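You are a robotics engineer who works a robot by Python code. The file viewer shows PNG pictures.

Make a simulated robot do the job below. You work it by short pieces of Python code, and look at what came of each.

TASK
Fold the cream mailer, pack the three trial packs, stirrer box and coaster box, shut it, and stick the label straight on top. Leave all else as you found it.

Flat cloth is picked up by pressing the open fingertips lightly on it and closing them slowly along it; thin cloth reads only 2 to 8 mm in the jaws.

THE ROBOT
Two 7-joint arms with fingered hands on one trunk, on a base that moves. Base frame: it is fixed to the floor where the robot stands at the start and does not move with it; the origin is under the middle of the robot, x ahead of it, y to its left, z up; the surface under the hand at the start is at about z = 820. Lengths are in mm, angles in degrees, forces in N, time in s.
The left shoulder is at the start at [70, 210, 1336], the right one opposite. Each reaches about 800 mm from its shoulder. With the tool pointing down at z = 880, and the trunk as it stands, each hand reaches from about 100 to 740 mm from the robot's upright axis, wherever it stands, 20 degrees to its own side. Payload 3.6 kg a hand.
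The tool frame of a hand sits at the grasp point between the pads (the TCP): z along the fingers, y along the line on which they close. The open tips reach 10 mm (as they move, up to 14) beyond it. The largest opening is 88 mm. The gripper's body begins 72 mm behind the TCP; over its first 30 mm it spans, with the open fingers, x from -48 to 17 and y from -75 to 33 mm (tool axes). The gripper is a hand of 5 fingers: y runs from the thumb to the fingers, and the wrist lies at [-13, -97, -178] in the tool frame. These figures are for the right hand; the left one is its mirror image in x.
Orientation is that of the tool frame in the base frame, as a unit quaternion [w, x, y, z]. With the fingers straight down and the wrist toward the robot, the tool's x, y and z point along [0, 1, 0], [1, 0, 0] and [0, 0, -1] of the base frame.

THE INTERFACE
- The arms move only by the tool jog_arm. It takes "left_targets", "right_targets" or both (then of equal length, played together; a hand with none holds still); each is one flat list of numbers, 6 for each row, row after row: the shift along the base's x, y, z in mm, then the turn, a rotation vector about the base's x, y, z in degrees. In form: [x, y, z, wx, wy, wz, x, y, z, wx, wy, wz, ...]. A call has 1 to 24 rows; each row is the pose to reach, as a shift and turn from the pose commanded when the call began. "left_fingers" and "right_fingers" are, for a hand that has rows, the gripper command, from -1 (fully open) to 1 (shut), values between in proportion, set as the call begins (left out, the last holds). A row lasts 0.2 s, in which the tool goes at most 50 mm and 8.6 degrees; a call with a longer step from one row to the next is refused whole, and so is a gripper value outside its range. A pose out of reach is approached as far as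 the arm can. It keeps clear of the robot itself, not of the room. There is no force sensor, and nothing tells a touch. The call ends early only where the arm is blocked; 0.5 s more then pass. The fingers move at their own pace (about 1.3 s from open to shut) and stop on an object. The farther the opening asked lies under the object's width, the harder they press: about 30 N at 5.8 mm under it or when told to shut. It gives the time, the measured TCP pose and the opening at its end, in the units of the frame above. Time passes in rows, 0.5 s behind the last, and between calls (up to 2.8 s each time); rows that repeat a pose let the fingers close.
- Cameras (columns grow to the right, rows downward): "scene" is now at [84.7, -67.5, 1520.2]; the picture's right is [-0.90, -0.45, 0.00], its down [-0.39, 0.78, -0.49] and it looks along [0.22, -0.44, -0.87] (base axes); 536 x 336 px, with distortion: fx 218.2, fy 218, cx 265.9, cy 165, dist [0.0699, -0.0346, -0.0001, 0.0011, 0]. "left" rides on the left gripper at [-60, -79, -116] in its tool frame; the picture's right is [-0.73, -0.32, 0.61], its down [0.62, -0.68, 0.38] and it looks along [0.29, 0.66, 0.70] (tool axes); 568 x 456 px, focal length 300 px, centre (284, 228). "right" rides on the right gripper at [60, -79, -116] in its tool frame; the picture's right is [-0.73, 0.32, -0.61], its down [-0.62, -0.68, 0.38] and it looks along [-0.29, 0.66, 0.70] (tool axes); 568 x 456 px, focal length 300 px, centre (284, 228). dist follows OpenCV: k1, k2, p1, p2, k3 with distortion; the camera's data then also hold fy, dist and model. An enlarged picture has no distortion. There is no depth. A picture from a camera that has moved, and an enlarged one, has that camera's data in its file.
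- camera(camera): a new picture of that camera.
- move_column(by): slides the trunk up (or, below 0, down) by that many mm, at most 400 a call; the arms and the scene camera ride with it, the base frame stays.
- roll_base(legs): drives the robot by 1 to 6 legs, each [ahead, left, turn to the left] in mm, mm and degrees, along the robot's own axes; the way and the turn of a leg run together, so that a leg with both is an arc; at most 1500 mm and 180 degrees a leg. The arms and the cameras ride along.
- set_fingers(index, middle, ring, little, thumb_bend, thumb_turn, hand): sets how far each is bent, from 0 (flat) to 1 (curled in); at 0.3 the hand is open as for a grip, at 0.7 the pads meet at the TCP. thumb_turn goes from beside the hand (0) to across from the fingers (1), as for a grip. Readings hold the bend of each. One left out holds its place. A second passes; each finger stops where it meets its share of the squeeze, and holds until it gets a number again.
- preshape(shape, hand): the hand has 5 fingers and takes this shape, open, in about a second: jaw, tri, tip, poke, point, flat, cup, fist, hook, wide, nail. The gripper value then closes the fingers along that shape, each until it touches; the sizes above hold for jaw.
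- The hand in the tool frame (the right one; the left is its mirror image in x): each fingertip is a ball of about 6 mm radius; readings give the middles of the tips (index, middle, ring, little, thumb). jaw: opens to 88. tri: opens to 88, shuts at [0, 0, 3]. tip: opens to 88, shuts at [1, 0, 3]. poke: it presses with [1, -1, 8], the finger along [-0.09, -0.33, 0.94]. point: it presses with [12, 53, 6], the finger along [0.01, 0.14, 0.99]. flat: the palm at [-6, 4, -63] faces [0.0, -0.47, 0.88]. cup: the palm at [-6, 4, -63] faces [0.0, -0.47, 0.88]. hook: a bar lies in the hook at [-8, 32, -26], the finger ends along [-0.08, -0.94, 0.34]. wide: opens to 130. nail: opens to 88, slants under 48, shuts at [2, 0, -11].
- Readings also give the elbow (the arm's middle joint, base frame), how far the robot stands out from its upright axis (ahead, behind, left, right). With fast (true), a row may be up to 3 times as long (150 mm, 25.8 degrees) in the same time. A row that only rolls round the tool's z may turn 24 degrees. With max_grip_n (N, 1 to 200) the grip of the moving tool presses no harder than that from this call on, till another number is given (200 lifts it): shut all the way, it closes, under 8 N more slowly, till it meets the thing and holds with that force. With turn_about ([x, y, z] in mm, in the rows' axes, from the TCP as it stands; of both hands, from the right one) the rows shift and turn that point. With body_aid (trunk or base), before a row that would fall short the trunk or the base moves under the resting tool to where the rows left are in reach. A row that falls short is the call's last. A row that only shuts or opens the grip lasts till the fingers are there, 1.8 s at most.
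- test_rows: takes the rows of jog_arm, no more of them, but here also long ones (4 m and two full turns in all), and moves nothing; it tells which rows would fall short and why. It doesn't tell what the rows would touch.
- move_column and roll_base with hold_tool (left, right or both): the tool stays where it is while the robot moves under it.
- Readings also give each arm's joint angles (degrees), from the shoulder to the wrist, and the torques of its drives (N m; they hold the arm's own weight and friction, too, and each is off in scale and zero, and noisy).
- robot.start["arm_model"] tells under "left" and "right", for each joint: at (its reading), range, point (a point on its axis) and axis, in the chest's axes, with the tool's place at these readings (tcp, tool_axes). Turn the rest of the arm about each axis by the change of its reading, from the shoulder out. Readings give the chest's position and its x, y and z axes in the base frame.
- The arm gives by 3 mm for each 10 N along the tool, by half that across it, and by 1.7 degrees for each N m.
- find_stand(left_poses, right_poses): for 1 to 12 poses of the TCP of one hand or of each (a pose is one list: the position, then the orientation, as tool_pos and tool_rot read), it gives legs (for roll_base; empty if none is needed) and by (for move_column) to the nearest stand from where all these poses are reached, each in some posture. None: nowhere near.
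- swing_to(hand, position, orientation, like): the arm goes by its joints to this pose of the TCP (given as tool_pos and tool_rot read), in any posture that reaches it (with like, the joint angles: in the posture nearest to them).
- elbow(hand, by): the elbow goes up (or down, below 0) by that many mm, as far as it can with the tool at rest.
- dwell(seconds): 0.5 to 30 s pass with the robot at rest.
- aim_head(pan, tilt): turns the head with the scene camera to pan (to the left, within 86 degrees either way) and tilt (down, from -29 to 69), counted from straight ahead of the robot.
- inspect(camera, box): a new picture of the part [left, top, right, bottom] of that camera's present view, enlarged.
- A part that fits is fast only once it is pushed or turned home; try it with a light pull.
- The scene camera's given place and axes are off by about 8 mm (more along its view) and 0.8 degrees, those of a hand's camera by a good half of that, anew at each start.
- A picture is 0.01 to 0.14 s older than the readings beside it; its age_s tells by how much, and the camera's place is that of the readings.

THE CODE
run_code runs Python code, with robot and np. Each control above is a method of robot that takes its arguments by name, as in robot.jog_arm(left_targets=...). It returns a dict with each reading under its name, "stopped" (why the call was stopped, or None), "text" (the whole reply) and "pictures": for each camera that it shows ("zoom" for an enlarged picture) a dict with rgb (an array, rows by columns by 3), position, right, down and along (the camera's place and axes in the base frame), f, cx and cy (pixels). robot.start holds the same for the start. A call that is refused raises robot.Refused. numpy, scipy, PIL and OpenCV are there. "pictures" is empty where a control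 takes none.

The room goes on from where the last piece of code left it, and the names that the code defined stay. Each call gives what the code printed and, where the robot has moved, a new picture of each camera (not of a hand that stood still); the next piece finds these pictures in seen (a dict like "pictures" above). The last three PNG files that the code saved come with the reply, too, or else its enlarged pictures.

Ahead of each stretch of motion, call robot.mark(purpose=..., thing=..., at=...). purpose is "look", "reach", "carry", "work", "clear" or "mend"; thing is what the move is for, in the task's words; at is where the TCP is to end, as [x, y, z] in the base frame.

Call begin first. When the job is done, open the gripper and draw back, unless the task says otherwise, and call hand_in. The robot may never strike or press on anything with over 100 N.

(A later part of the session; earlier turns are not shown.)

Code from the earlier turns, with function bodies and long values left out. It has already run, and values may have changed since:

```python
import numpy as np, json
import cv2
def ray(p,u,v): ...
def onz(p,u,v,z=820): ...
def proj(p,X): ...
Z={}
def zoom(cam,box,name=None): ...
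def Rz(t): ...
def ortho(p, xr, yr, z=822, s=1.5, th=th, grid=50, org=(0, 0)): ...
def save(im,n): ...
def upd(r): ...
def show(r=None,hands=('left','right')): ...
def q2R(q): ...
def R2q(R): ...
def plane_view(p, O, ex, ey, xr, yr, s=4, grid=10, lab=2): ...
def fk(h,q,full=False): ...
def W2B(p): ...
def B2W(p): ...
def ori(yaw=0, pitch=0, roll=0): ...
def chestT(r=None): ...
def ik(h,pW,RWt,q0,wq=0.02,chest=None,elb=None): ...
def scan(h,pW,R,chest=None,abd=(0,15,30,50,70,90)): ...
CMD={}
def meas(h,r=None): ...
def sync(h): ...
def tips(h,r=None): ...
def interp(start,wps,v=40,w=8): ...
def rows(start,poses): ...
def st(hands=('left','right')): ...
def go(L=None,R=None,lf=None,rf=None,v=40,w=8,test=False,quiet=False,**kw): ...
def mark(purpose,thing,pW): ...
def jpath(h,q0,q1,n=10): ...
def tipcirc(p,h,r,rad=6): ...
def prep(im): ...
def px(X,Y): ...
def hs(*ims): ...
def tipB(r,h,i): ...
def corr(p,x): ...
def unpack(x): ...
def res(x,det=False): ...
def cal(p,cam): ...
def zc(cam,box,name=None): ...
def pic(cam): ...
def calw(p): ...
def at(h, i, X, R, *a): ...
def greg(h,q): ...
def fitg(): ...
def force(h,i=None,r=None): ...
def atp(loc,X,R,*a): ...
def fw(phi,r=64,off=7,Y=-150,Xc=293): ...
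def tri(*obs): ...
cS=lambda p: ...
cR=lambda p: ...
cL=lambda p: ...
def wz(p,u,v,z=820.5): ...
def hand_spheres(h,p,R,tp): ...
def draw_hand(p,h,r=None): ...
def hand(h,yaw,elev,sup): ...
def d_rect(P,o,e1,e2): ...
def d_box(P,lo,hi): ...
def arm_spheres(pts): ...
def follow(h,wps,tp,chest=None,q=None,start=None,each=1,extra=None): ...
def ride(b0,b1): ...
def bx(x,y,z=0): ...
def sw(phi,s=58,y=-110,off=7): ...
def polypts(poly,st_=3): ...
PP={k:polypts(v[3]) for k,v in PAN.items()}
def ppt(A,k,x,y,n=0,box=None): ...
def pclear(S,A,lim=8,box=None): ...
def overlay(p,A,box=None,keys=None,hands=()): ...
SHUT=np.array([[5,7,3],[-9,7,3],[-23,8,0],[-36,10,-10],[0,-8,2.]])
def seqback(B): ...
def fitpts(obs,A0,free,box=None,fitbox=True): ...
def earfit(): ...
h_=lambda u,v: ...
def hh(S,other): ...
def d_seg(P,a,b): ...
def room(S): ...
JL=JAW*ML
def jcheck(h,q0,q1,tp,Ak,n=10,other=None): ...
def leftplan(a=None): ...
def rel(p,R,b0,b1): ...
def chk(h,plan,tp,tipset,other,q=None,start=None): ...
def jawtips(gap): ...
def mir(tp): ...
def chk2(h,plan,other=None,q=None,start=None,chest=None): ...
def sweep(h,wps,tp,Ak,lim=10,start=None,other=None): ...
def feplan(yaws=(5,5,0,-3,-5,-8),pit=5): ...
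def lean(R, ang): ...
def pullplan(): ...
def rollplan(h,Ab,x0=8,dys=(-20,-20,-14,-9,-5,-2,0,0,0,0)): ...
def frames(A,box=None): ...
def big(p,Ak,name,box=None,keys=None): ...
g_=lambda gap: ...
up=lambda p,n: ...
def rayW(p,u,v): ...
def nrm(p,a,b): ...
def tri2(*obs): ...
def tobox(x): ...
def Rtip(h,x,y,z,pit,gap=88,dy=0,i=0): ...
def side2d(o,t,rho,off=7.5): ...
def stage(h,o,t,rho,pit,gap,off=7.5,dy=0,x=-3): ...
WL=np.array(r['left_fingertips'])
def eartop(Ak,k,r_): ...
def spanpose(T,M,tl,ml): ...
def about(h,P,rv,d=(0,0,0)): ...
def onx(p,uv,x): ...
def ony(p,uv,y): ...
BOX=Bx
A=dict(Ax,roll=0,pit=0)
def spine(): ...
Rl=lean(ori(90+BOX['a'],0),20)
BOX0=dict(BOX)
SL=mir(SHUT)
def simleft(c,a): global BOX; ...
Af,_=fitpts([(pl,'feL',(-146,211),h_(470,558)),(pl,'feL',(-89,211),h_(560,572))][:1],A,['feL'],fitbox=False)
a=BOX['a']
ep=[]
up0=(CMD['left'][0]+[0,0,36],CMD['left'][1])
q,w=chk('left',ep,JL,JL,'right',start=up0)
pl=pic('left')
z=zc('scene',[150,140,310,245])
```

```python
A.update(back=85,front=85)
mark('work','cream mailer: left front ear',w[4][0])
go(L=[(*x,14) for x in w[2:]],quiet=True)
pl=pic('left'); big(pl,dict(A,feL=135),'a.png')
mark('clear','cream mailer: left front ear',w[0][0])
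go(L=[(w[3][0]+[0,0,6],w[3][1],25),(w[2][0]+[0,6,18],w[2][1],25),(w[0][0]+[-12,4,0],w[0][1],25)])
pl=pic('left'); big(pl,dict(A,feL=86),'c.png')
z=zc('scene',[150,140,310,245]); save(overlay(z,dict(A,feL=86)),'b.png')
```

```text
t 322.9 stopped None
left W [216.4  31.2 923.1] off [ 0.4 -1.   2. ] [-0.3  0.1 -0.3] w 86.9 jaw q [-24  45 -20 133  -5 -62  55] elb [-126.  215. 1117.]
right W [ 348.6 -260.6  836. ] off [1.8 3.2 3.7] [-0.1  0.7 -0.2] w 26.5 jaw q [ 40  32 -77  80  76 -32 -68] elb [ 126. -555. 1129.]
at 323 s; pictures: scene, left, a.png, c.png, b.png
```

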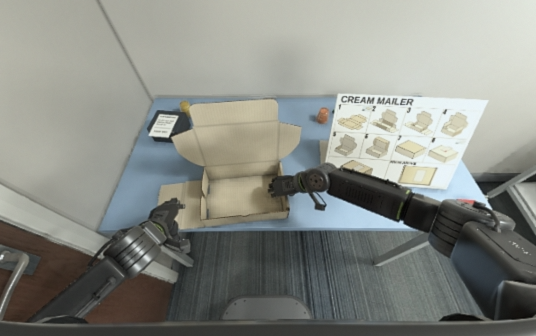

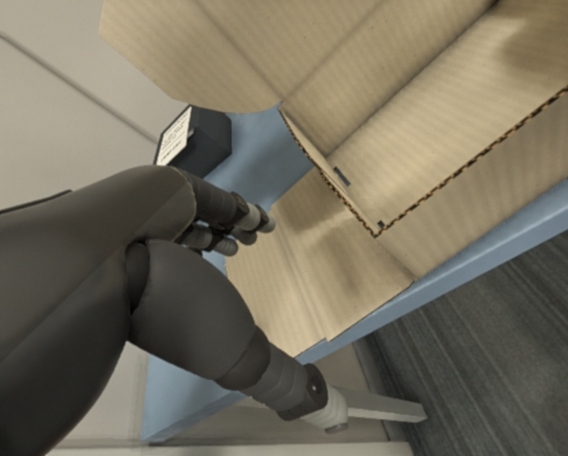

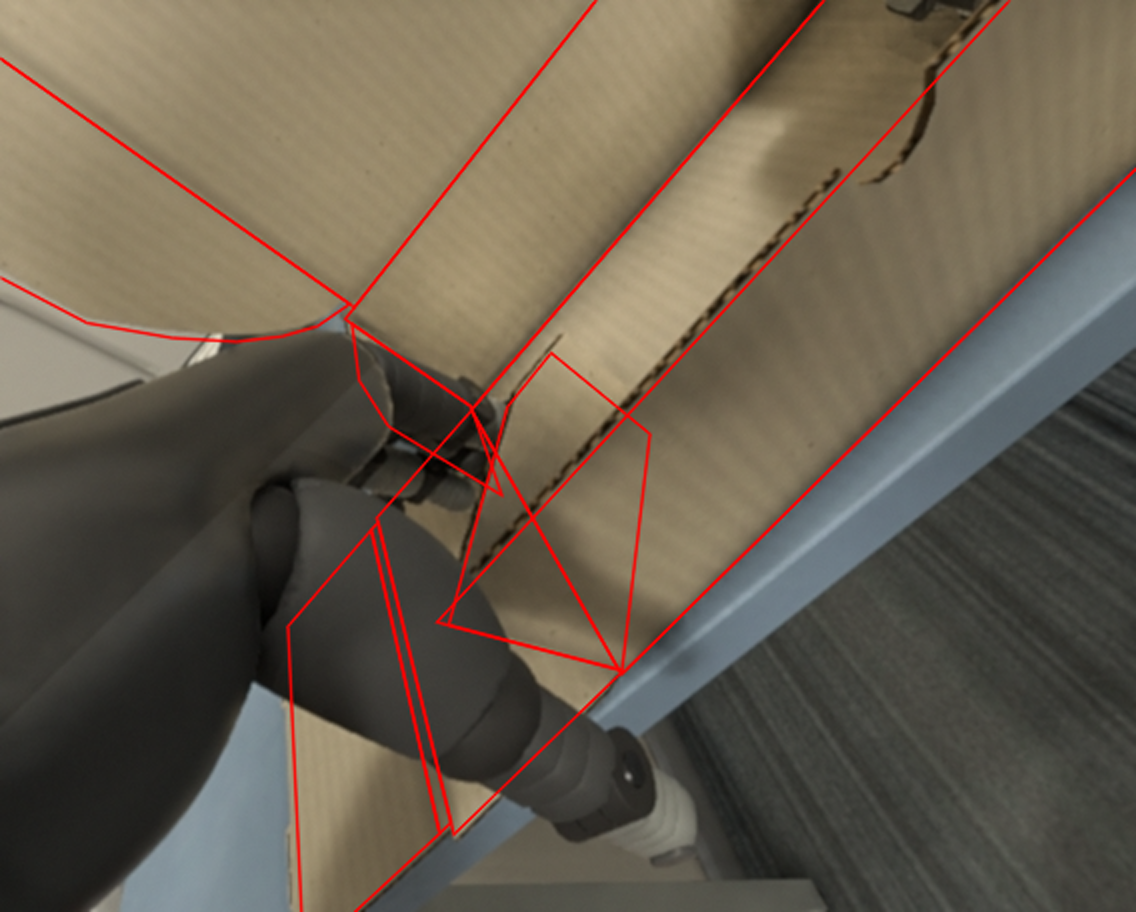

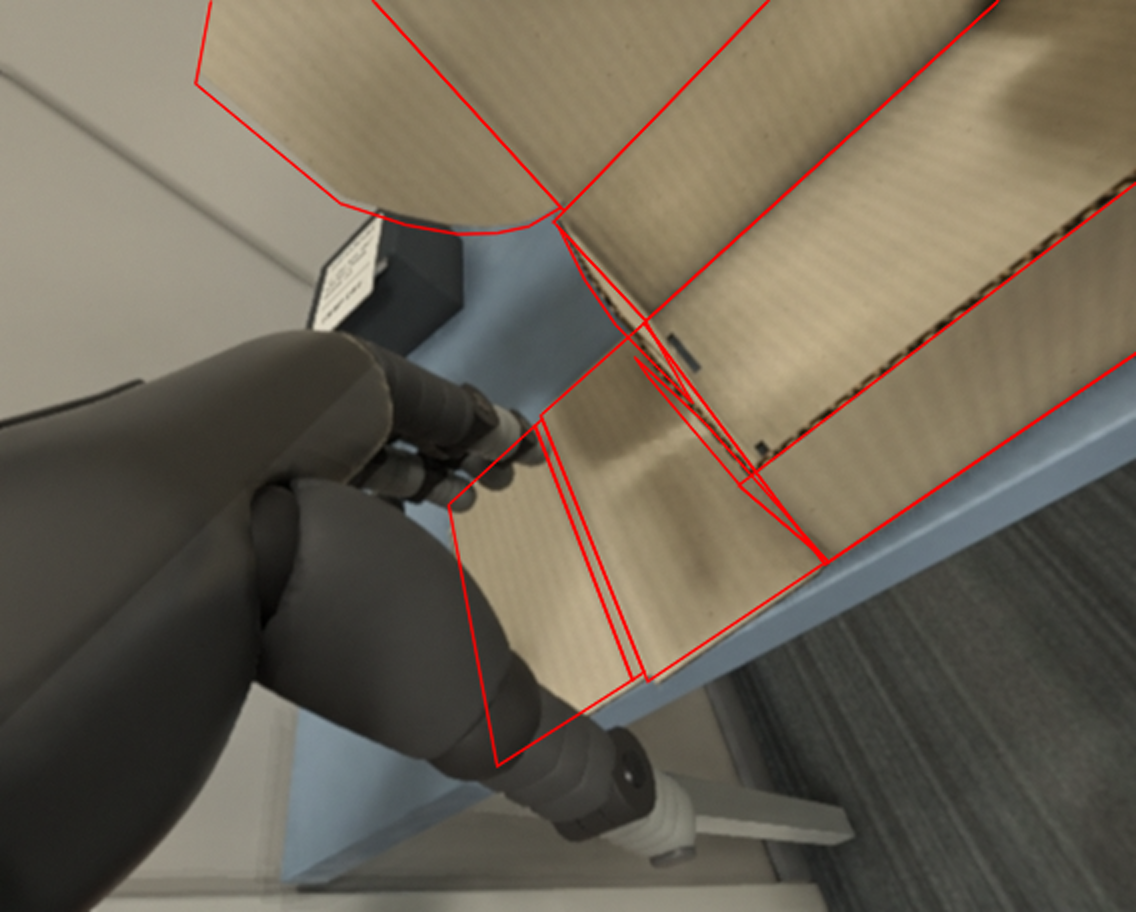

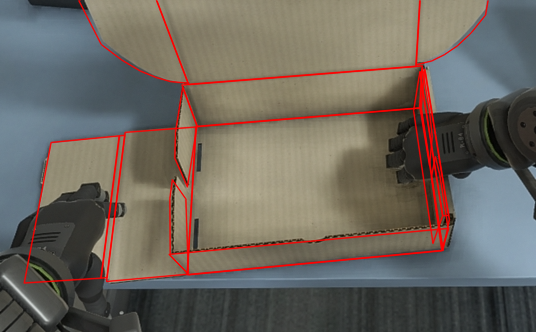

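```python
A.update(feL=87,beL=86)
BOX0=dict(BOX)
def Rfront(y=-50,z=45,x=-91,pit=3): return (bx(x,y,z),ori(BOX['a'],pit))
rw=[(bx(-3,-130,60),lean(ori(90+BOX['a'],0),20)),(bx(-12,-126,100),lean(ori(88+BOX['a'],0),16)),(bx(-60,-85,112),ori(45+BOX['a'],3)),(bx(-93,-50,98),ori(BOX['a'],3)),Rfront(x=-92)]
q=follow('right',rw,jawtips(40),extra=lambda k,S:(pclear(S,A),hh(S,'left')))
sweep('right',rw,jawtips(36),A,lim=6)
def lplan(x0=-20):
    a=BOX['a'];A3=dict(A,feL=88,front=89,back=85,beL=87);g=[]
    for ph,t,x,rho,off,R in ((0,0,-112,53,16,hand('left',-12+a*.5,35,95)),(0,0,-72,53,14,hand('left',-12+a*.5,35,95)),(12,0,-68,53,8,hand('left',-12+a*.5,31,95)),(28,0,-62,53,8,hand('left',-12+a*.5,30,85)),
        (45,2,-55,54,8,hand('left',-24+a*.6,27,60)),(62,5,-45,55,8,hand('left',-42+a*.7,22,32)),(78,12,-33,56,8,hand('left',-62+a,17,10)),(88,30,x0,55,8,hand('left',-76+a,15,0)),(88,60,x0,54,7.5,ori(-84+a,34))):
        Ak=dict(A3,outL=ph,spL=t/2,inL=t/2);g.append((ppt(Ak,'inL',x,218+rho,-off),R,Ak,0))
    return g
BOX['c']=np.array([335.,-245]);BOX['a']=18
Rp=Rfront(x=-88.5);qr=follow('right',[Rp],SHUT,q=q,start=rw[-1]);SR=hand_spheres('right',*Rp,SHUT)
g=lplan();ql,w=chk('left',g,JL,JL,SR)
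print([tobox(p+R@np.array(JL[4])).round() for p,R in w])
st2=[stage('left',88,95,52,24,68,x=-12),stage('left',88,116,52,13,54,x=-8),stage('left',88,136,52,8,42,x=-5),(bx(1,121,35),ori(BOX['a']-90,4)),(bx(-3,131,13),lean(ori(BOX['a']-90,0),20))]
follow('left',st2,mir(jawtips(50)),q=ql,start=w[-1],extra=lambda k,S:hh(S,SR))
PA=np.vstack([np.c_[PP[k],np.zeros(len(PP[k]))]@R.T+t for k,(R,t) in frames(A).items()]);print(room(np.c_[PA,np.zeros(len(PA))]))
BOX.update(BOX0)
```

```text
0 [ 347. -263.  882.] [ 42  37 -76  90  72 -36 -60] e0 elb [ 124. -572. 1148.] {} ({}, (246, 'ix_p', 'ix_t'))
1 [ 337. -260.  922.] [ 45  39 -74  97  71 -42 -51] e0 elb [ 128. -583. 1162.] {} ({}, (238, 'ix_p', 'ix_p'))
2 [ 286. -223.  934.] [ 26  33 -59 113  31 -56  13] e0 elb [  71. -560. 1101.] {} ({}, (182, 'cam', 'cam'))
3 [ 250. -191.  920.] [  4  11 -53 114 -20 -81  49] e0 elb [ -17. -449. 1034.] {} ({}, (61, 'cam', 'cam'))
4 [ 251. -191.  867.] [  3  12 -54 105 -22 -72  53] e0 elb [ -24. -451. 1033.] {'table': 38} ({}, (75, 'cam', 'cam'))
0 [ 347. -264.  841.] {'feR': (0, 'palm'), 'outR': (-5, 'palm'), 'spR': (-8, 'palm'), 'inR': (-8, 'palm')} {} 
1 [ 347. -264.  849.] {'outR': (3, 'palm'), 'spR': (0, 'palm'), 'inR': (0, 'palm')} {} 
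0 [ 266. -320.  867.] [  4  38 -48 113   2 -54  43] e0 elb [ -20. -583. 1085.] {'table': 38} 
0 [116. -59. 822.] [-50  -2  -3 105  -6   0  96] e0 elb [-275.   -5. 1117.] {} ({}, (223, 'th_t', 'cam'))
1 [154. -46. 824.] [-45   0  -3 105  -5  -5  97] e0 elb [-254.    8. 1097.] {'table': 43} ({'inL': (-5, 'ix_d')}, (225, 'th_t', 'cam'))
2 [157. -46. 857.] [-48   0  -3 110  -5  -4  97] e0 elb [-265.    8. 1107.] {'table': 44} ({'inL': (-5, 'ix_d')}, (208, 'th_t', 'cam'))
3 [163. -54. 888.] [-50   0  -4 118 -10  -8  92] e0 elb [-273.    8. 1114.] {} ({'inL': (0, 'ix_d')}, (190, 'th_t', 'cam'))
4 [166. -59. 910.] [-48  17 -10 123 -17 -11  83] e0 elb [-257.   95. 1116.] {} ({'inL': (1, 'ix_t')}, (196, 'th_t', 'cam'))
5 [186. -61. 925.] [-38  39 -18 123 -22  -8  73] e0 elb [-185.  198. 1126.] {} ({'inL': (1, 'ix_t')}, (210, 'ix_t', 'cam'))
6 [225. -79. 935.] [-19  51 -32 118 -28   1  66] e0 elb [-100.  238. 1132.] {'wall': 29} ({'inL': (1, 'ix_t')}, (183, 'ix_t', 'cam'))
7 [ 264. -106.  932.] [  5  52 -49 107 -34  12  68] e0 elb [ -22.  238. 1131.] {'wall': 29} ({'inL': (1, 'ix_t')}, (151, 'ix_t', 'ix_p'))
8 [ 276. -126.  916.] [ 20  51 -63 101 -40  16  77] e0 elb [  28.  230. 1138.] {'wall': 37} ({'inL': (0, 'mi_t')}, (125, 'ix_t', 'ix_p'))
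[array([-185.,  215.,   19.]), array([-145.,  215.,   21.]), array([-144.,  215.,   53.]), array([-144.,  207.,   78.]), array([-152.,  218.,   83.]), array([-128.,  236.,   82.]), array([-79., 224.,  83.]), array([-34., 192.,  78.]), array([-24., 172.,  65.])]
0 [ 293. -138.  895.] [ 42  48 -87  95 -49  14  94] e0 elb [  98.  216. 1167.] {} (121, 'ix_p', 'ix_p')
1 [ 298. -140.  884.] [ 49  44 -92  96 -95  17 143] e0 elb [ 122.  203. 1176.] {} (112, 'ix_p', 'ix_p')
2 [ 300. -137.  871.] [  49   42  -92   94 -103   22  152] e0 elb [ 129.  194. 1173.] {'table': 38} (114, 'ix_p', 'ix_p')
3 [ 299. -130.  857.] [  49   41  -93   93 -107   25  155] e0 elb [ 132.  188. 1171.] {'table': 27} (119, 'ix_p', 'ix_p')
4 [ 292. -121.  835.] [  27   40  -73  100 -157   33  172] e0 elb [  66.  184. 1113.] {'table': 5} (125, 'ix_p', 'ix_p')
{'table': 1, 'sheet': 24, 'cup': 188, 'wall': 262, 'disp': 266, 'handle': 340}
at 323 s; pictures: none, as the robot has not moved
```

```python
BOX['c']=np.array([335.,-245]);BOX['a']=18
allw=w+st2
for e in (15,30,45):
    q=np.array([-45,10,-3,105,10,-8,83.]);print('q2',e)
    cur=allw[1]
    for k,wp in enumerate(allw[2:]):
        for p,R in interp(cur,[wp],20,5): q,er,pts=ik('left',p,R,q,wq=0.02,elb=e)
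        cur=wp;print('  ',k+2,q.round().astype(int),'e%.0f'%er,pts[3].round())
BOX.update(BOX0)
```

```text
q2 15
   2 [-46  13 -13 110 -70 -14 172] e0 [-253.   72. 1105.]
   3 [-47  15 -15 118 -58 -19 150] e0 [-257.   83. 1111.]
   4 [-48  16  -9 123 -13 -11  79] e0 [-258.   91. 1115.]
   5 [-42  15  -1 123  66 -23 -29] e0 [-236.   89. 1096.]
   6 [-31  15   0 118  79 -39 -63] e0 [-183.   89. 1065.]
   7 [-16  15  -3 107  84 -52 -78] e0 [-114.   87. 1042.]
   8 [ -9  15  -7 101  81 -59 -78] e0 [ -74.   85. 1037.]
   9 [  0  15 -13  95  70 -64 -71] e0 [ -30.   82. 1037.]
   10 [  4  15 -18  96  57 -66 -61] e0 [ -11.   80. 1039.]
   11 [  5  15 -20  94  53 -67 -58] e0 [  -2.   78. 1040.]
   12 [  6  15 -22  93  49 -68 -56] e0 [   2.   78. 1041.]
   13 [ -4  15 -24 100  30 -52 -59] e0 [ -50.   77. 1034.]
q2 30
   2 [-46  14 -14 111 -69 -16 172] e1 [-251.   79. 1105.]
   3 [-41  30 -27 118 -65 -33 168] e0 [-217.  151. 1112.]
   4 [-44  30 -19 123 -53 -20 127] e0 [-226.  156. 1122.]
   5 [-40  33 -13 123  27  -8  21] e0 [-204.  171. 1117.]
   6 [-29  30 -10 118  85 -24 -59] e0 [-163.  158. 1086.]
   7 [-14  30 -16 107  95 -37 -78] e0 [ -95.  156. 1066.]
   8 [ -5  30 -22 101  93 -42 -76] e0 [ -52.  153. 1062.]
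   9 [  6  30 -31  95  82 -47 -67] e0 [  -3.  149. 1066.]
   10 [ 12  30 -37  96  67 -51 -51] e0 [  22.  147. 1071.]
   11 [ 15  30 -41  94  63 -52 -46] e0 [  35.  145. 1075.]
   12 [ 17  30 -43  93  60 -53 -44] e0 [  41.  145. 1076.]
   13 [  7  30 -45 100  30 -43 -37] e0 [-1.000e+00  1.440e+02  1.064e+03]
q2 45
   2 [-45  15 -15 111 -68 -17 172] e2 [-249.   84. 1105.]
   3 [-38  35 -33 118 -65 -39 172] e0 [-197.  172. 1113.]
   4 [-35  45 -35 123 -62 -35 147] e0 [-167.  215. 1133.]
   5 [-35  45 -24 123 -51 -12 106] e0 [-163.  220. 1136.]
   6 [-19  51 -31 118 -35   1  74] e0 [-101.  237. 1132.]
   7 [ -5  45 -34 107 -65  20  93] e0 [ -54.  214. 1104.]
   8 [  8  45 -45 101 -66  24  96] e0 [  -5.  211. 1107.]
   9 [ 26  45 -64  95 -76  25 111] e0 [  58.  206. 1128.]
   10 [ 40  44 -80  96 -98  24 141] e0 [ 102.  202. 1154.]
   11 [  45   42  -86   94 -104   25  150] e0 [ 118.  194. 1161.]
   12 [  47   41  -89   93 -108   27  154] e0 [ 125.  189. 1163.]
   13 [  27   40  -73  100 -157   33  172] e0 [  66.  184. 1113.]
at 323 s; pictures: none, as the robot has not moved
```

```python
rw=[(bx(-3,-128,55),lean(ori(90+BOX['a'],0),20),25),(bx(-12,-124,100),lean(ori(88+BOX['a'],0),16),30),(bx(-60,-85,112),ori(45+BOX['a'],8)),(bx(-94,-50,98),ori(BOX['a'],8)),(*Rfront(x=-91.5),25)]
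mark('reach','cream mailer: front wall',rw[-1][0])
go(R=rw,rf=g_(34))
pr=pic('right'); big(pr,A,'c.png')
z=zc('scene',[150,140,310,245]); save(overlay(z,A),'b.png')
z=zc('scene',[262,165,302,225]); save(z['rgb'],'a.png')
```

```text
t 328.1 stopped None
left W [216.7  31.3 922.7] off [ 0.7 -0.9  1.6] [-0.   0.1 -0.3] w 86.9 jaw q [-24  45 -20 133  -5 -62  55] elb [-123.  216. 1120.]
right W [ 251.9 -193.1  868.1] off [ 0.6 -1.9  0.8] [ 0.4  0.1 -0.4] w 34.2 jaw q [  2  11 -52 105 -23 -71  52] elb [ -33. -445. 1031.]
at 328 s; pictures: scene, right, c.png, b.png, a.png
```

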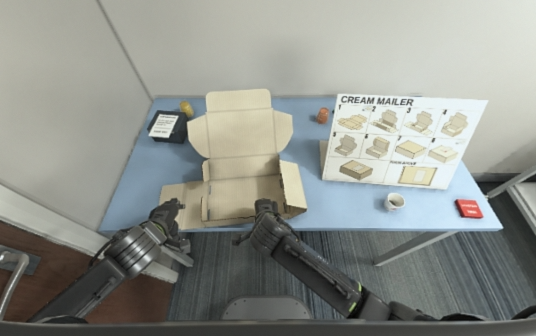

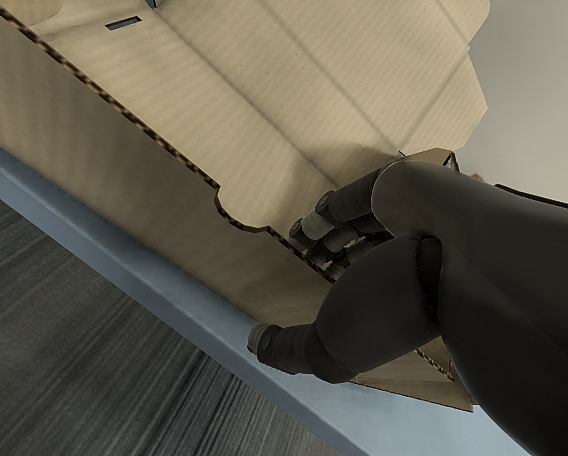

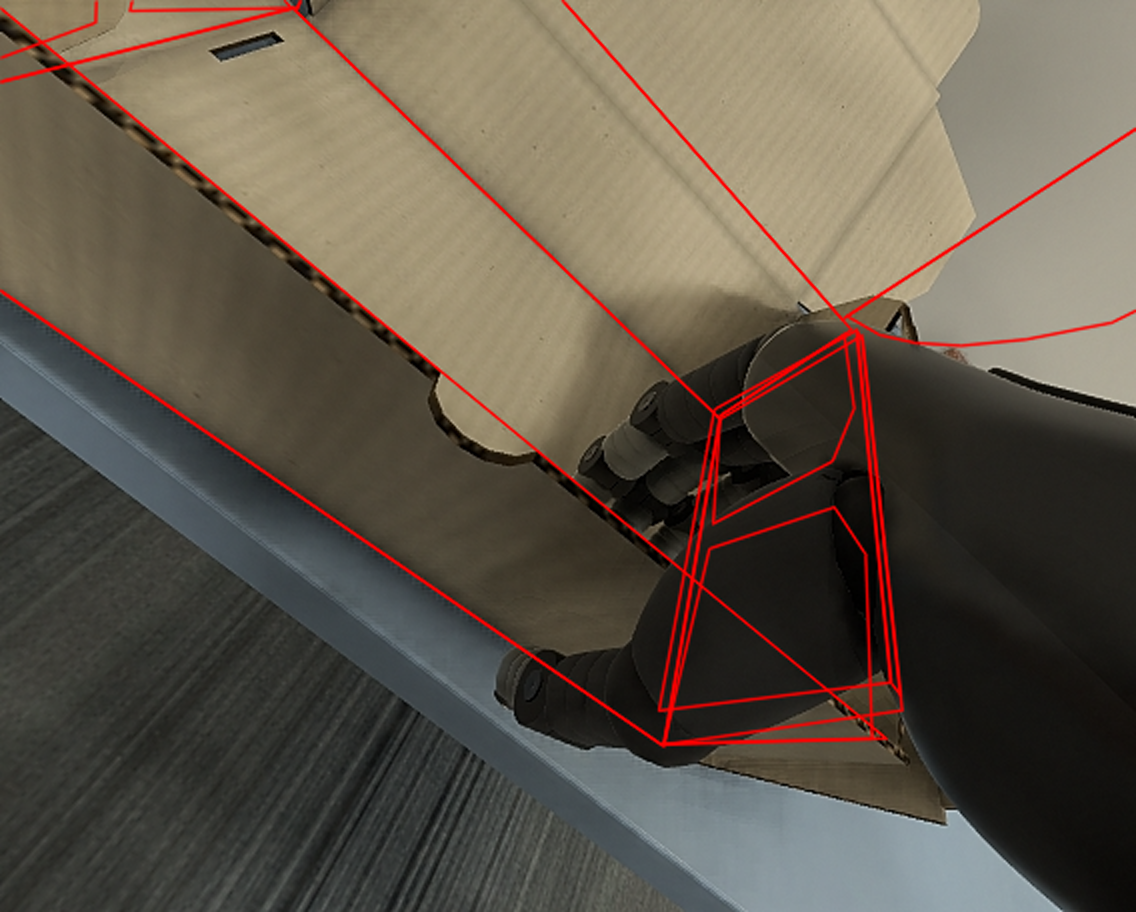

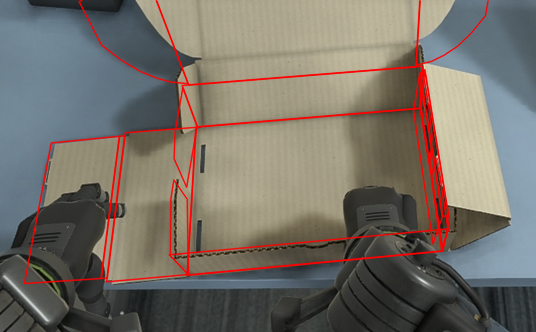

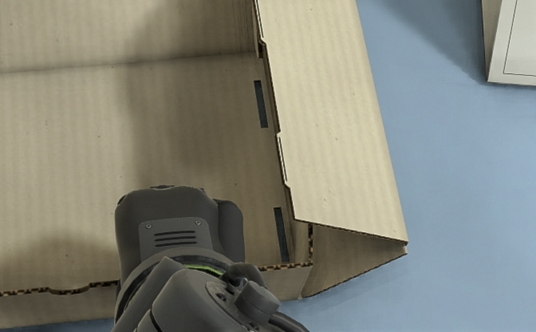

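```python
z1=zc('scene',[275,185,315,225],'sideF'); save(z1['rgb'],'a.png')
z2=zc('scene',[268,150,308,195],'sideB'); save(z2['rgb'],'b.png')
z3=zc('right',[400,125,490,200],'sideR'); save(z3['rgb'],'c.png')
print(z1['f'],z2['f'],z3['f'])
```

```text
1816.7 1608.0 1820.8
at 328 s; pictures: a.png, b.png, c.png
```

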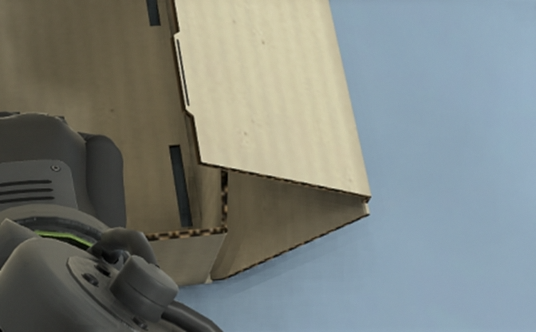

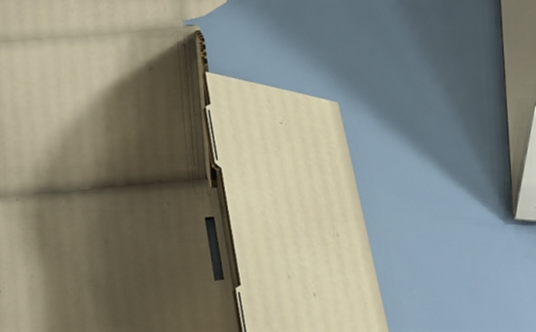

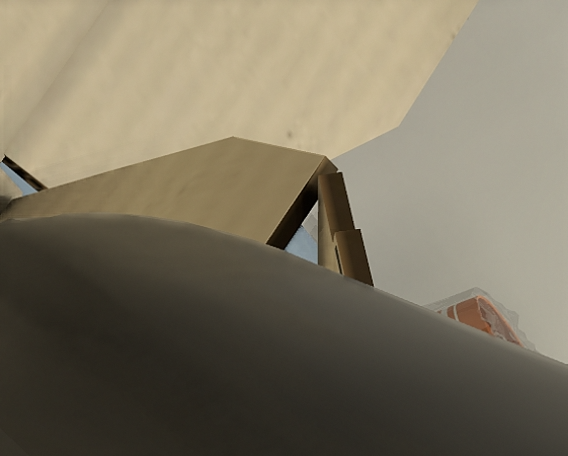

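```python
z1=zc('scene',[279,184,295,202],'tabF'); save(cv2.resize(z1['rgb'],None,fx=2,fy=2,interpolation=cv2.INTER_CUBIC),'a.png')
z2=zc('scene',[296,202,314,214],'spF'); save(cv2.resize(z2['rgb'],None,fx=2,fy=2,interpolation=cv2.INTER_CUBIC),'b.png')
pl=pic('left'); up(pl,'c.png')
```

```text
at 328 s; pictures: a.png, b.png, c.png
```

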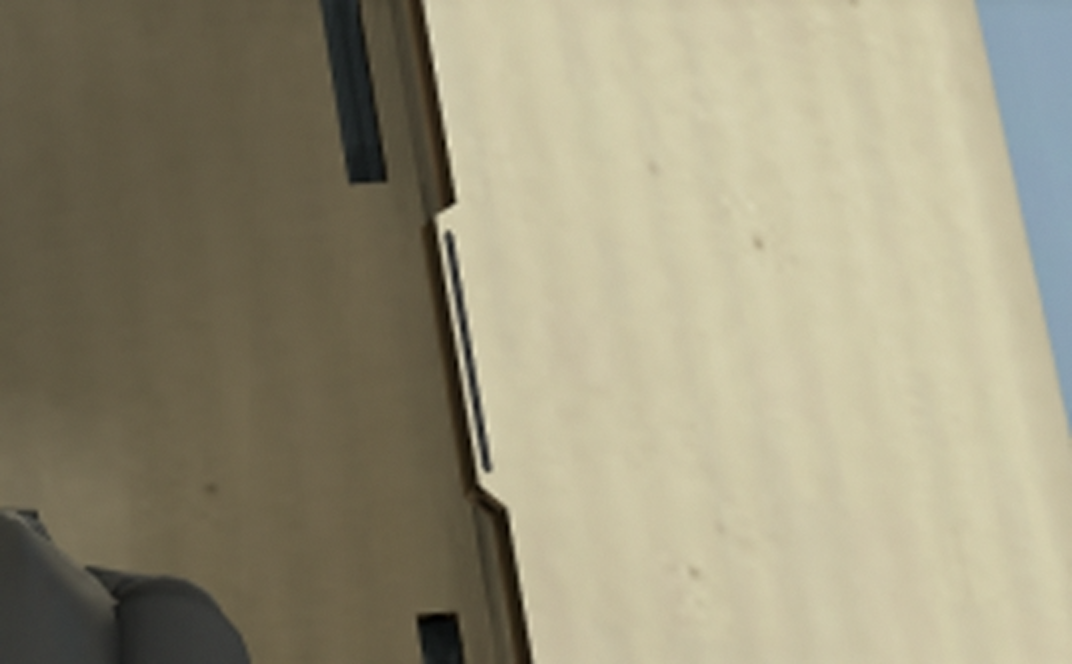

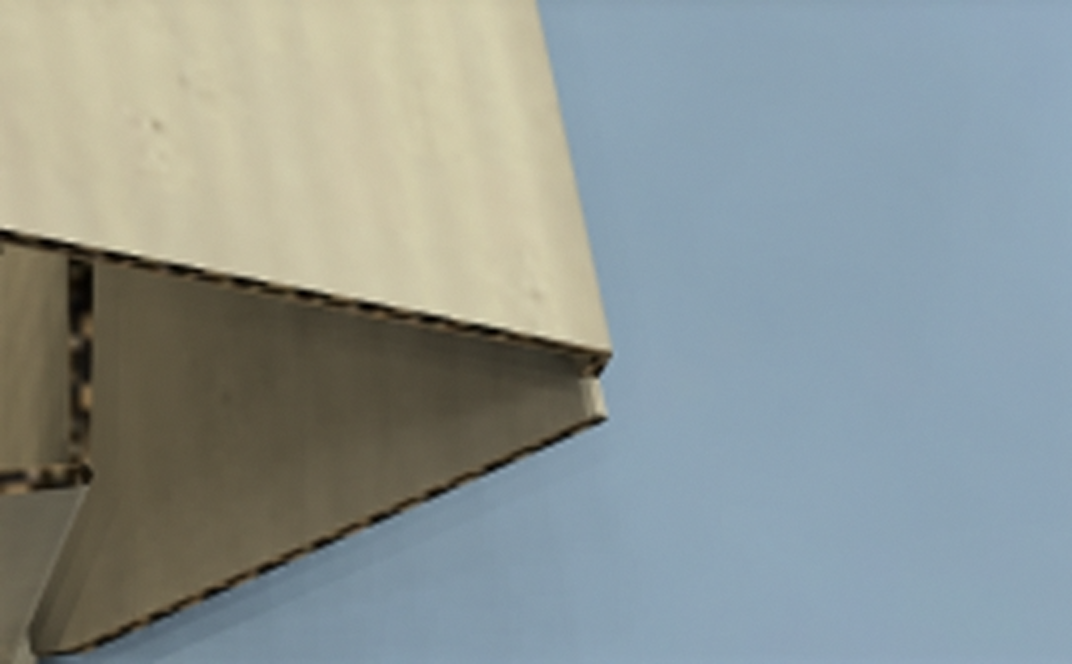

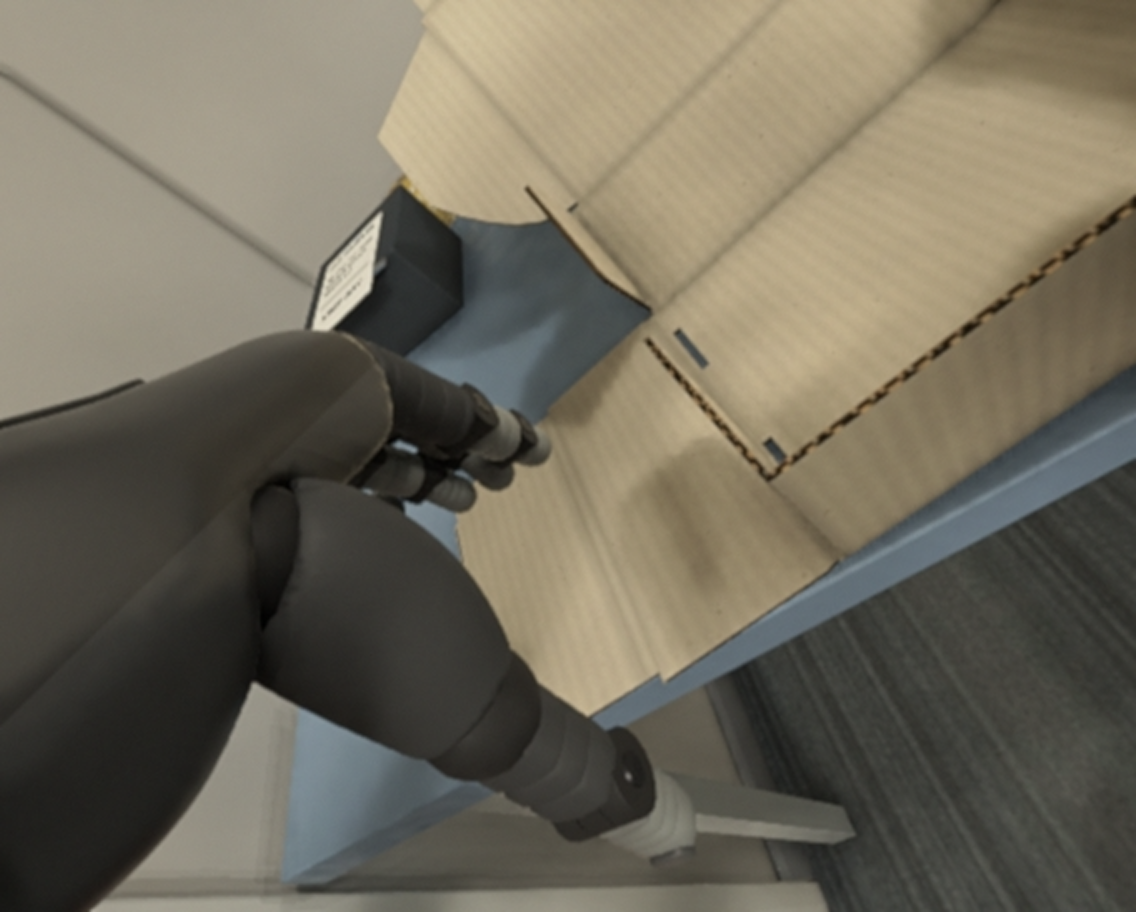

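```python
z1=zc('right',[95,5,155,45],'slotL'); save(cv2.resize(z1['rgb'],None,fx=2,fy=2,interpolation=cv2.INTER_CUBIC),'a.png')
z2=zc('left',[325,152,370,192],'slotL2'); save(cv2.resize(z2['rgb'],None,fx=2,fy=2,interpolation=cv2.INTER_CUBIC),'b.png')
z3=zc('scene',[150,180,175,205],'tabL'); save(cv2.resize(z3['rgb'],None,fx=2,fy=2,interpolation=cv2.INTER_CUBIC),'c.png')
```

```text
at 328 s; pictures: a.png, b.png, c.png
```

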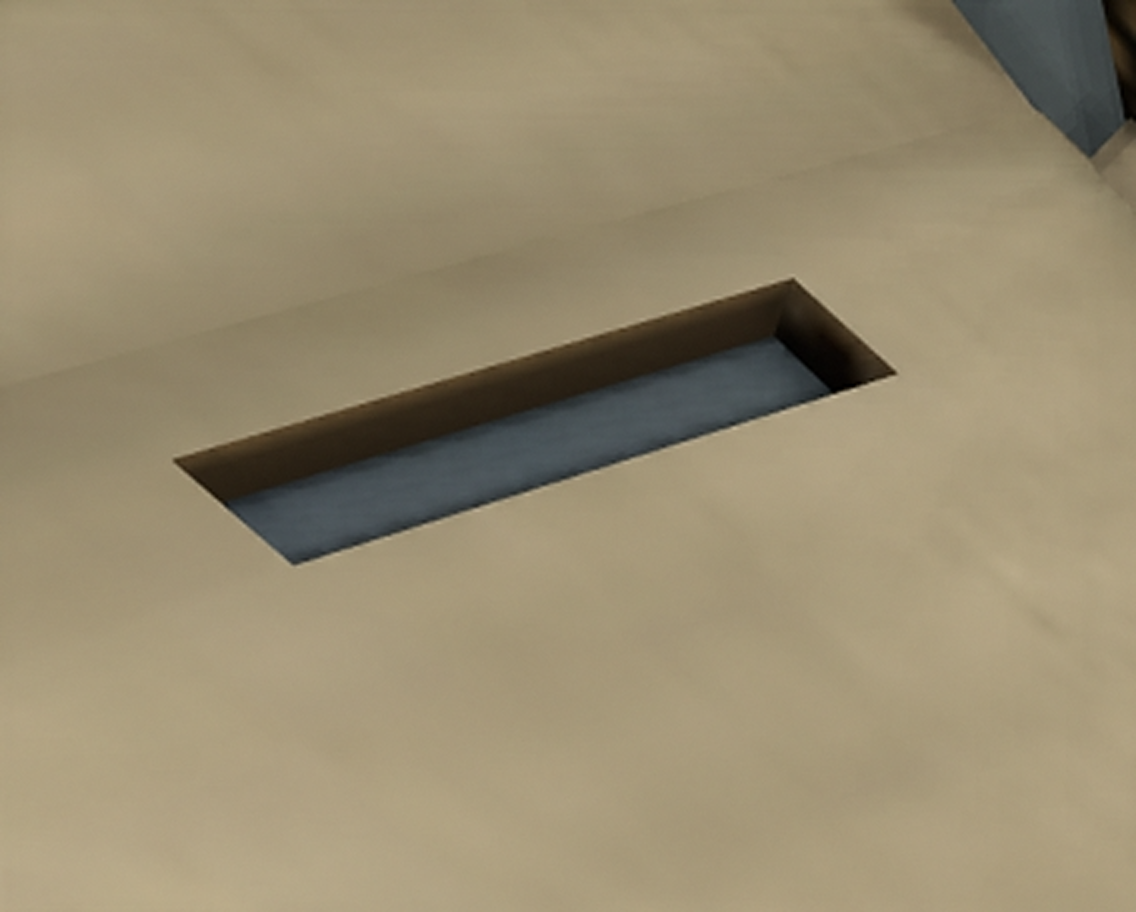

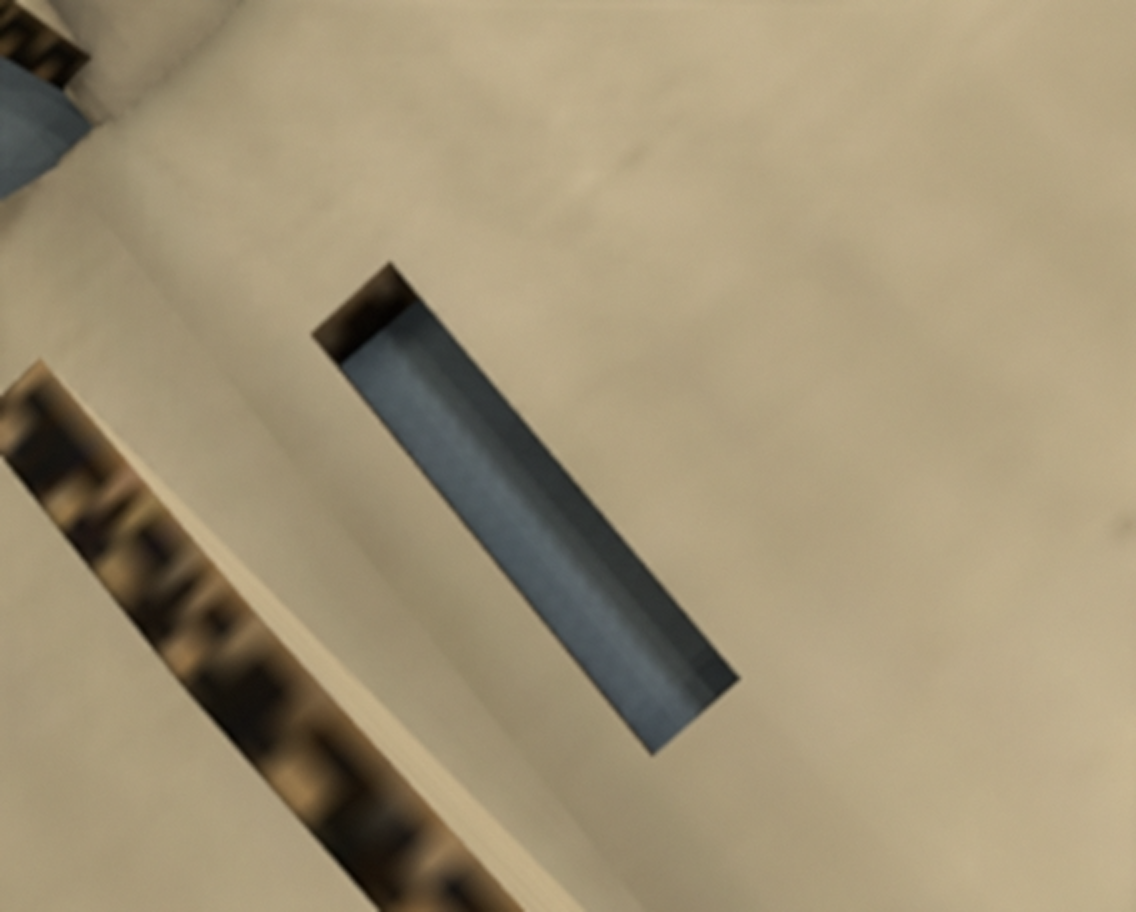

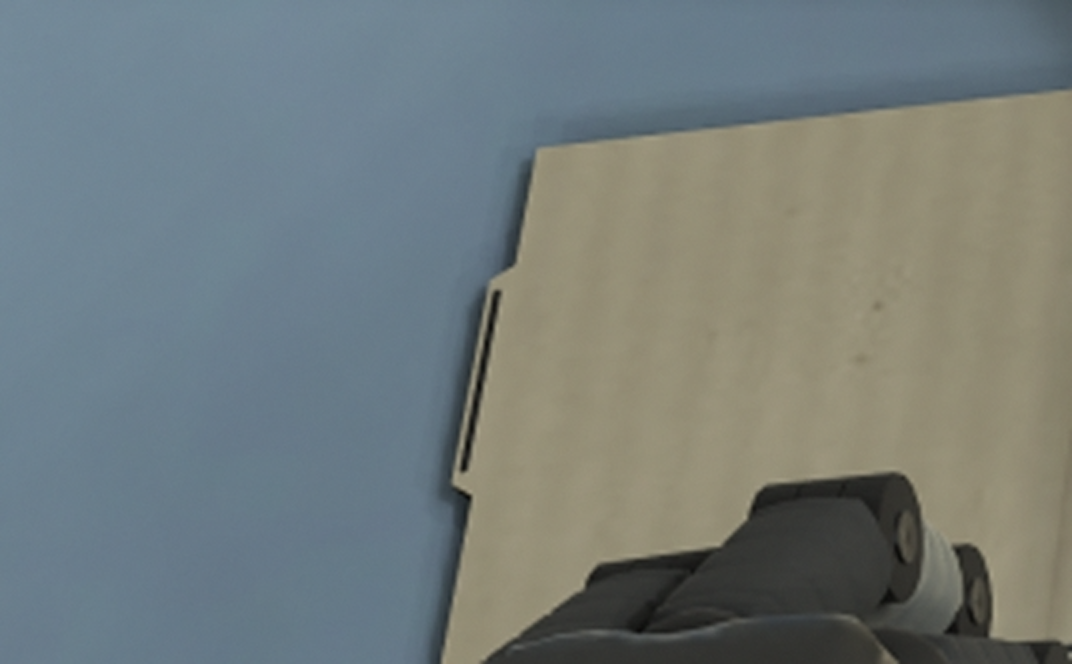

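```python
pr=pic('right');pl=pic('left');ps=zc('scene',[140,60,350,245])
zf=Z['sideF']
# box pose from slots
for nm,p,uvs in (('slotL R',Z['slotL'],[(174,460),(794,278),(897,373),(295,565)]),('slotL L',Z['slotL2'],[(312,334),(390,262),(740,678),(653,754)])):
    for zz in (822.3,823.5): print(nm,zz,[tobox(wz(p,u/2,v/2,zz)).round(1)[:2] for u,v in uvs])
print('slot RF',[tobox(wz(zf,u,v,823.5)).round(1)[:2] for u,v in ((169,146),(180,145),(192,226),(181,228))])
for nm,uv,x in (('out bottom',(212,281),-87),('out top',(369,214),-87),('spine outer',(371,197),-83),('inner end',(200,162),-81),('tab base',(194,114),-60),('tab tip',(188,109),-59)):
    print(nm,onx(zf,uv,x))
zt=Z['tabL'];print('tabL',[tobox(wz(zt,u/2,v/2,823.5)).round(1)[:2] for u,v in ((538,149),(516,264),(489,281),(452,485),(471,495),(498,291),(463,471))])
save(cv2.resize(ps['rgb'],None,fx=2,fy=2,interpolation=cv2.INTER_CUBIC),'a.png')
```

```text
slotL R 822.3 [array([ 28.4, 123.7]), array([ 64.5, 123.9]), array([ 64.6, 119.1]), array([ 28.5, 119. ])]
slotL R 823.5 [array([ 26.8, 122.9]), array([ 62.6, 122.9]), array([ 62.7, 118.3]), array([ 27. , 118.2])]
slotL L 822.3 [array([ 61.1, 123.1]), array([ 61.3, 118.4]), array([ 25.6, 118.3]), array([ 25.5, 122.9])]
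slotL L 823.5 [array([ 59.7, 123. ]), array([ 59.8, 118.4]), array([ 24.4, 118.2]), array([ 24.3, 122.8])]
slot RF [array([ -29.8, -130.6]), array([ -29.8, -135.3]), array([ -65.3, -135. ]), array([ -65.7, -130.4])]
out bottom [ -87.  -140.2   -3.8]
out top [ -87.  -194.9   52.3]
spine outer [ -83.  -195.5   58.8]
inner end [ -81.  -127.9  100.9]
tab base [ -60.  -129.3   95.6]
tab tip [ -59.  -127.1   98.1]
tabL [array([ 78.6, 288.9]), array([ 61. , 288.9]), array([ 58.8, 292.1]), array([ 28.8, 291.9]), array([ 27. , 289.1]), array([ 57.2, 290.6]), array([ 30.7, 290.8])]
at 328 s; pictures: a.png
```

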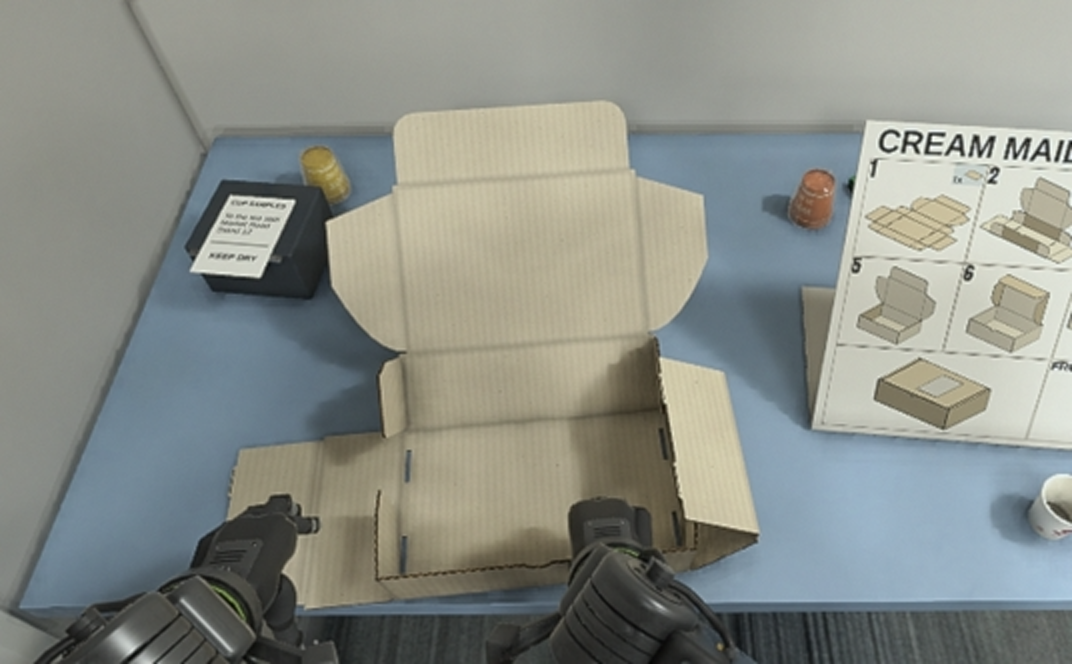

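```python
print(WL)
obs=[(pl,'base',(45,127),h_(691,348)),(pr,'base',(45,127),h_(248,46)),(ps,'base',(45,127),h_(408,465)),(ps,'base',(-45,127),h_(403,553)),(ps,'base',(45,-127),h_(664,443)),(zf,'base',(-45,-127),(181,186)),
 (pl,'beL',(89,211),h_(650,311)),(pl,'beL',(146,211),h_(608,280)),(pl,'beL',(158,187),h_(527,187)),(pl,'feL',(-146,211),h_(647,340)),(pl,'front',(-164.5,130),h_(768,474)),
 (ps,'lid',(333,123),h_(394,185)),(ps,'lid',(333,-123),h_(634,171)),(ps,'back',(164.5,123),h_(407,353)),(ps,'back',(164.5,-123),h_(650,332)),(ps,'front',(-164.5,130),h_(378,578))]
A1,B1=fitpts(obs,dict(A,back=42,lid=0),['back','lid','beL','feL','front'])
big(pl,A1,'a.png',B1); big(ps,dict(A1,outR=45,spR=45,inR=58),'b.png',B1)
```

```text
[[ -5.7  70.9 -12.1]
 [  9.1  71.7 -10.1]
 [ 22.7  71.7 -14.2]
 [ 38.7  66.1 -31.4]
 [  1.4 -71.  -14.1]]
fit {'back': 61.0, 'lid': -29.7, 'beL': 88.1, 'feL': 86.1, 'front': 81.0} [ 340.4 -139.6] 5.3 res [ 2.1  1.4  1.4  3.   1.6  4.1  9.5 20.3 12.3  0.6  0.5  4.3  3.7  6.1
  7.2  0.2]
at 328 s; pictures: a.png, b.png
```

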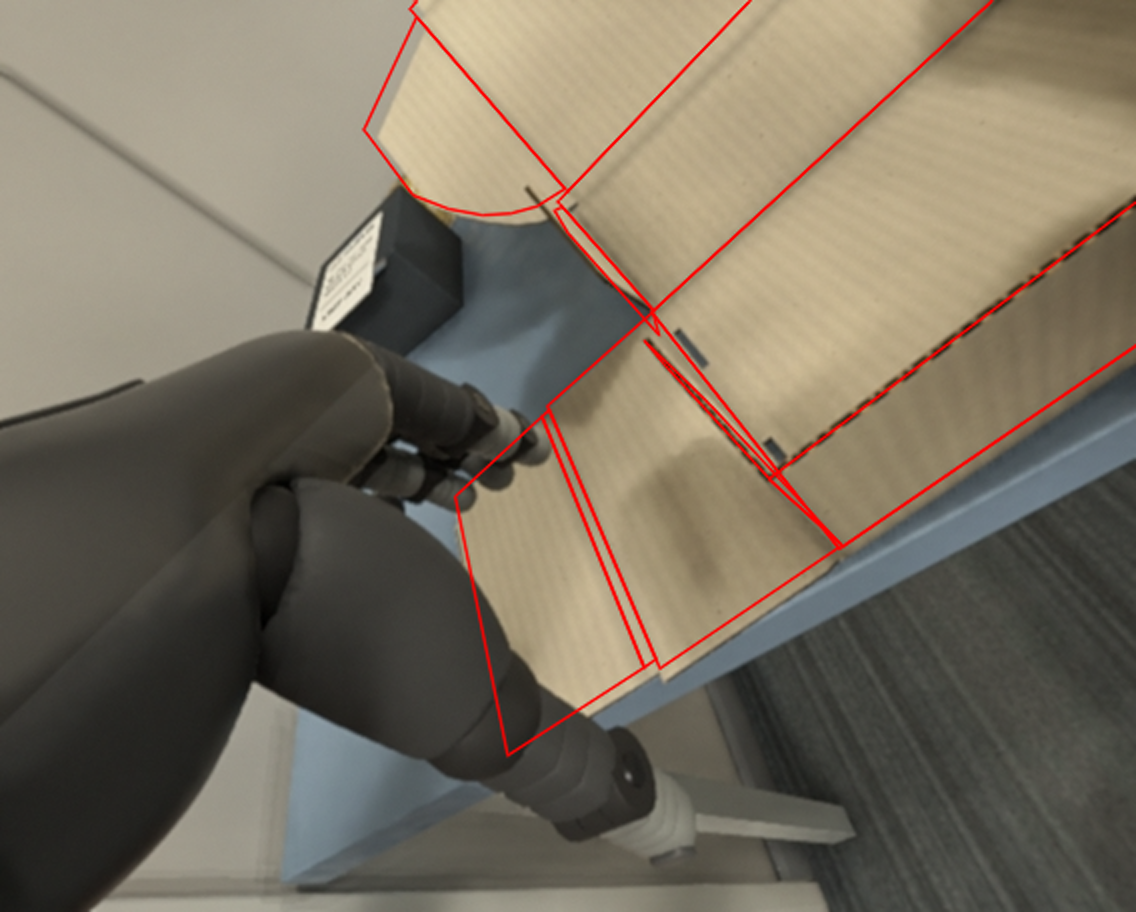

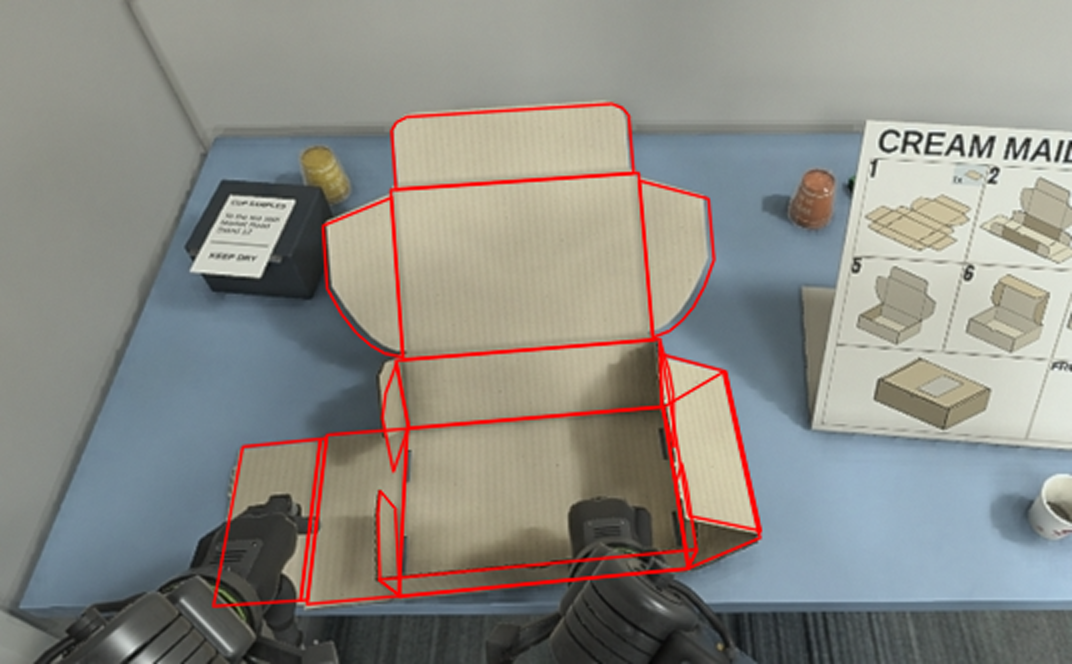

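```python
obs[6:9]=[(pl,'beL',(89,130),h_(650,311)),(pl,'beL',(89,211),h_(608,280)),(pl,'beL',(146,211),h_(527,187))]
obs+=[(pl,'lid',(164.5,123),h_(576,208)),(pl,'base',(-87.5,131.5),h_(841,559)),(ps,'beL',(89,211),h_(383,436))]
A1,B1=fitpts(obs,dict(A,back=42,lid=0),['back','lid','beL','feL','front'])
big(pl,A1,'a.png',B1); big(ps,dict(A1,outR=45,spR=45,inR=58),'b.png',B1); big(pr,dict(A1,outR=45,spR=45,inR=58),'c.png',B1)
```

```text
fit {'back': 36.4, 'lid': -1.5, 'beL': 86.5, 'feL': 86.6, 'front': 82.5} [ 338.2 -139.2] 5.3 res [1.  0.6 0.7 0.8 0.8 2.  1.5 1.8 0.5 0.6 1.  2.  0.9 0.3 2.2 0.8 1.5 2.1
 1.9]
at 328 s; pictures: a.png, b.png, c.png
```

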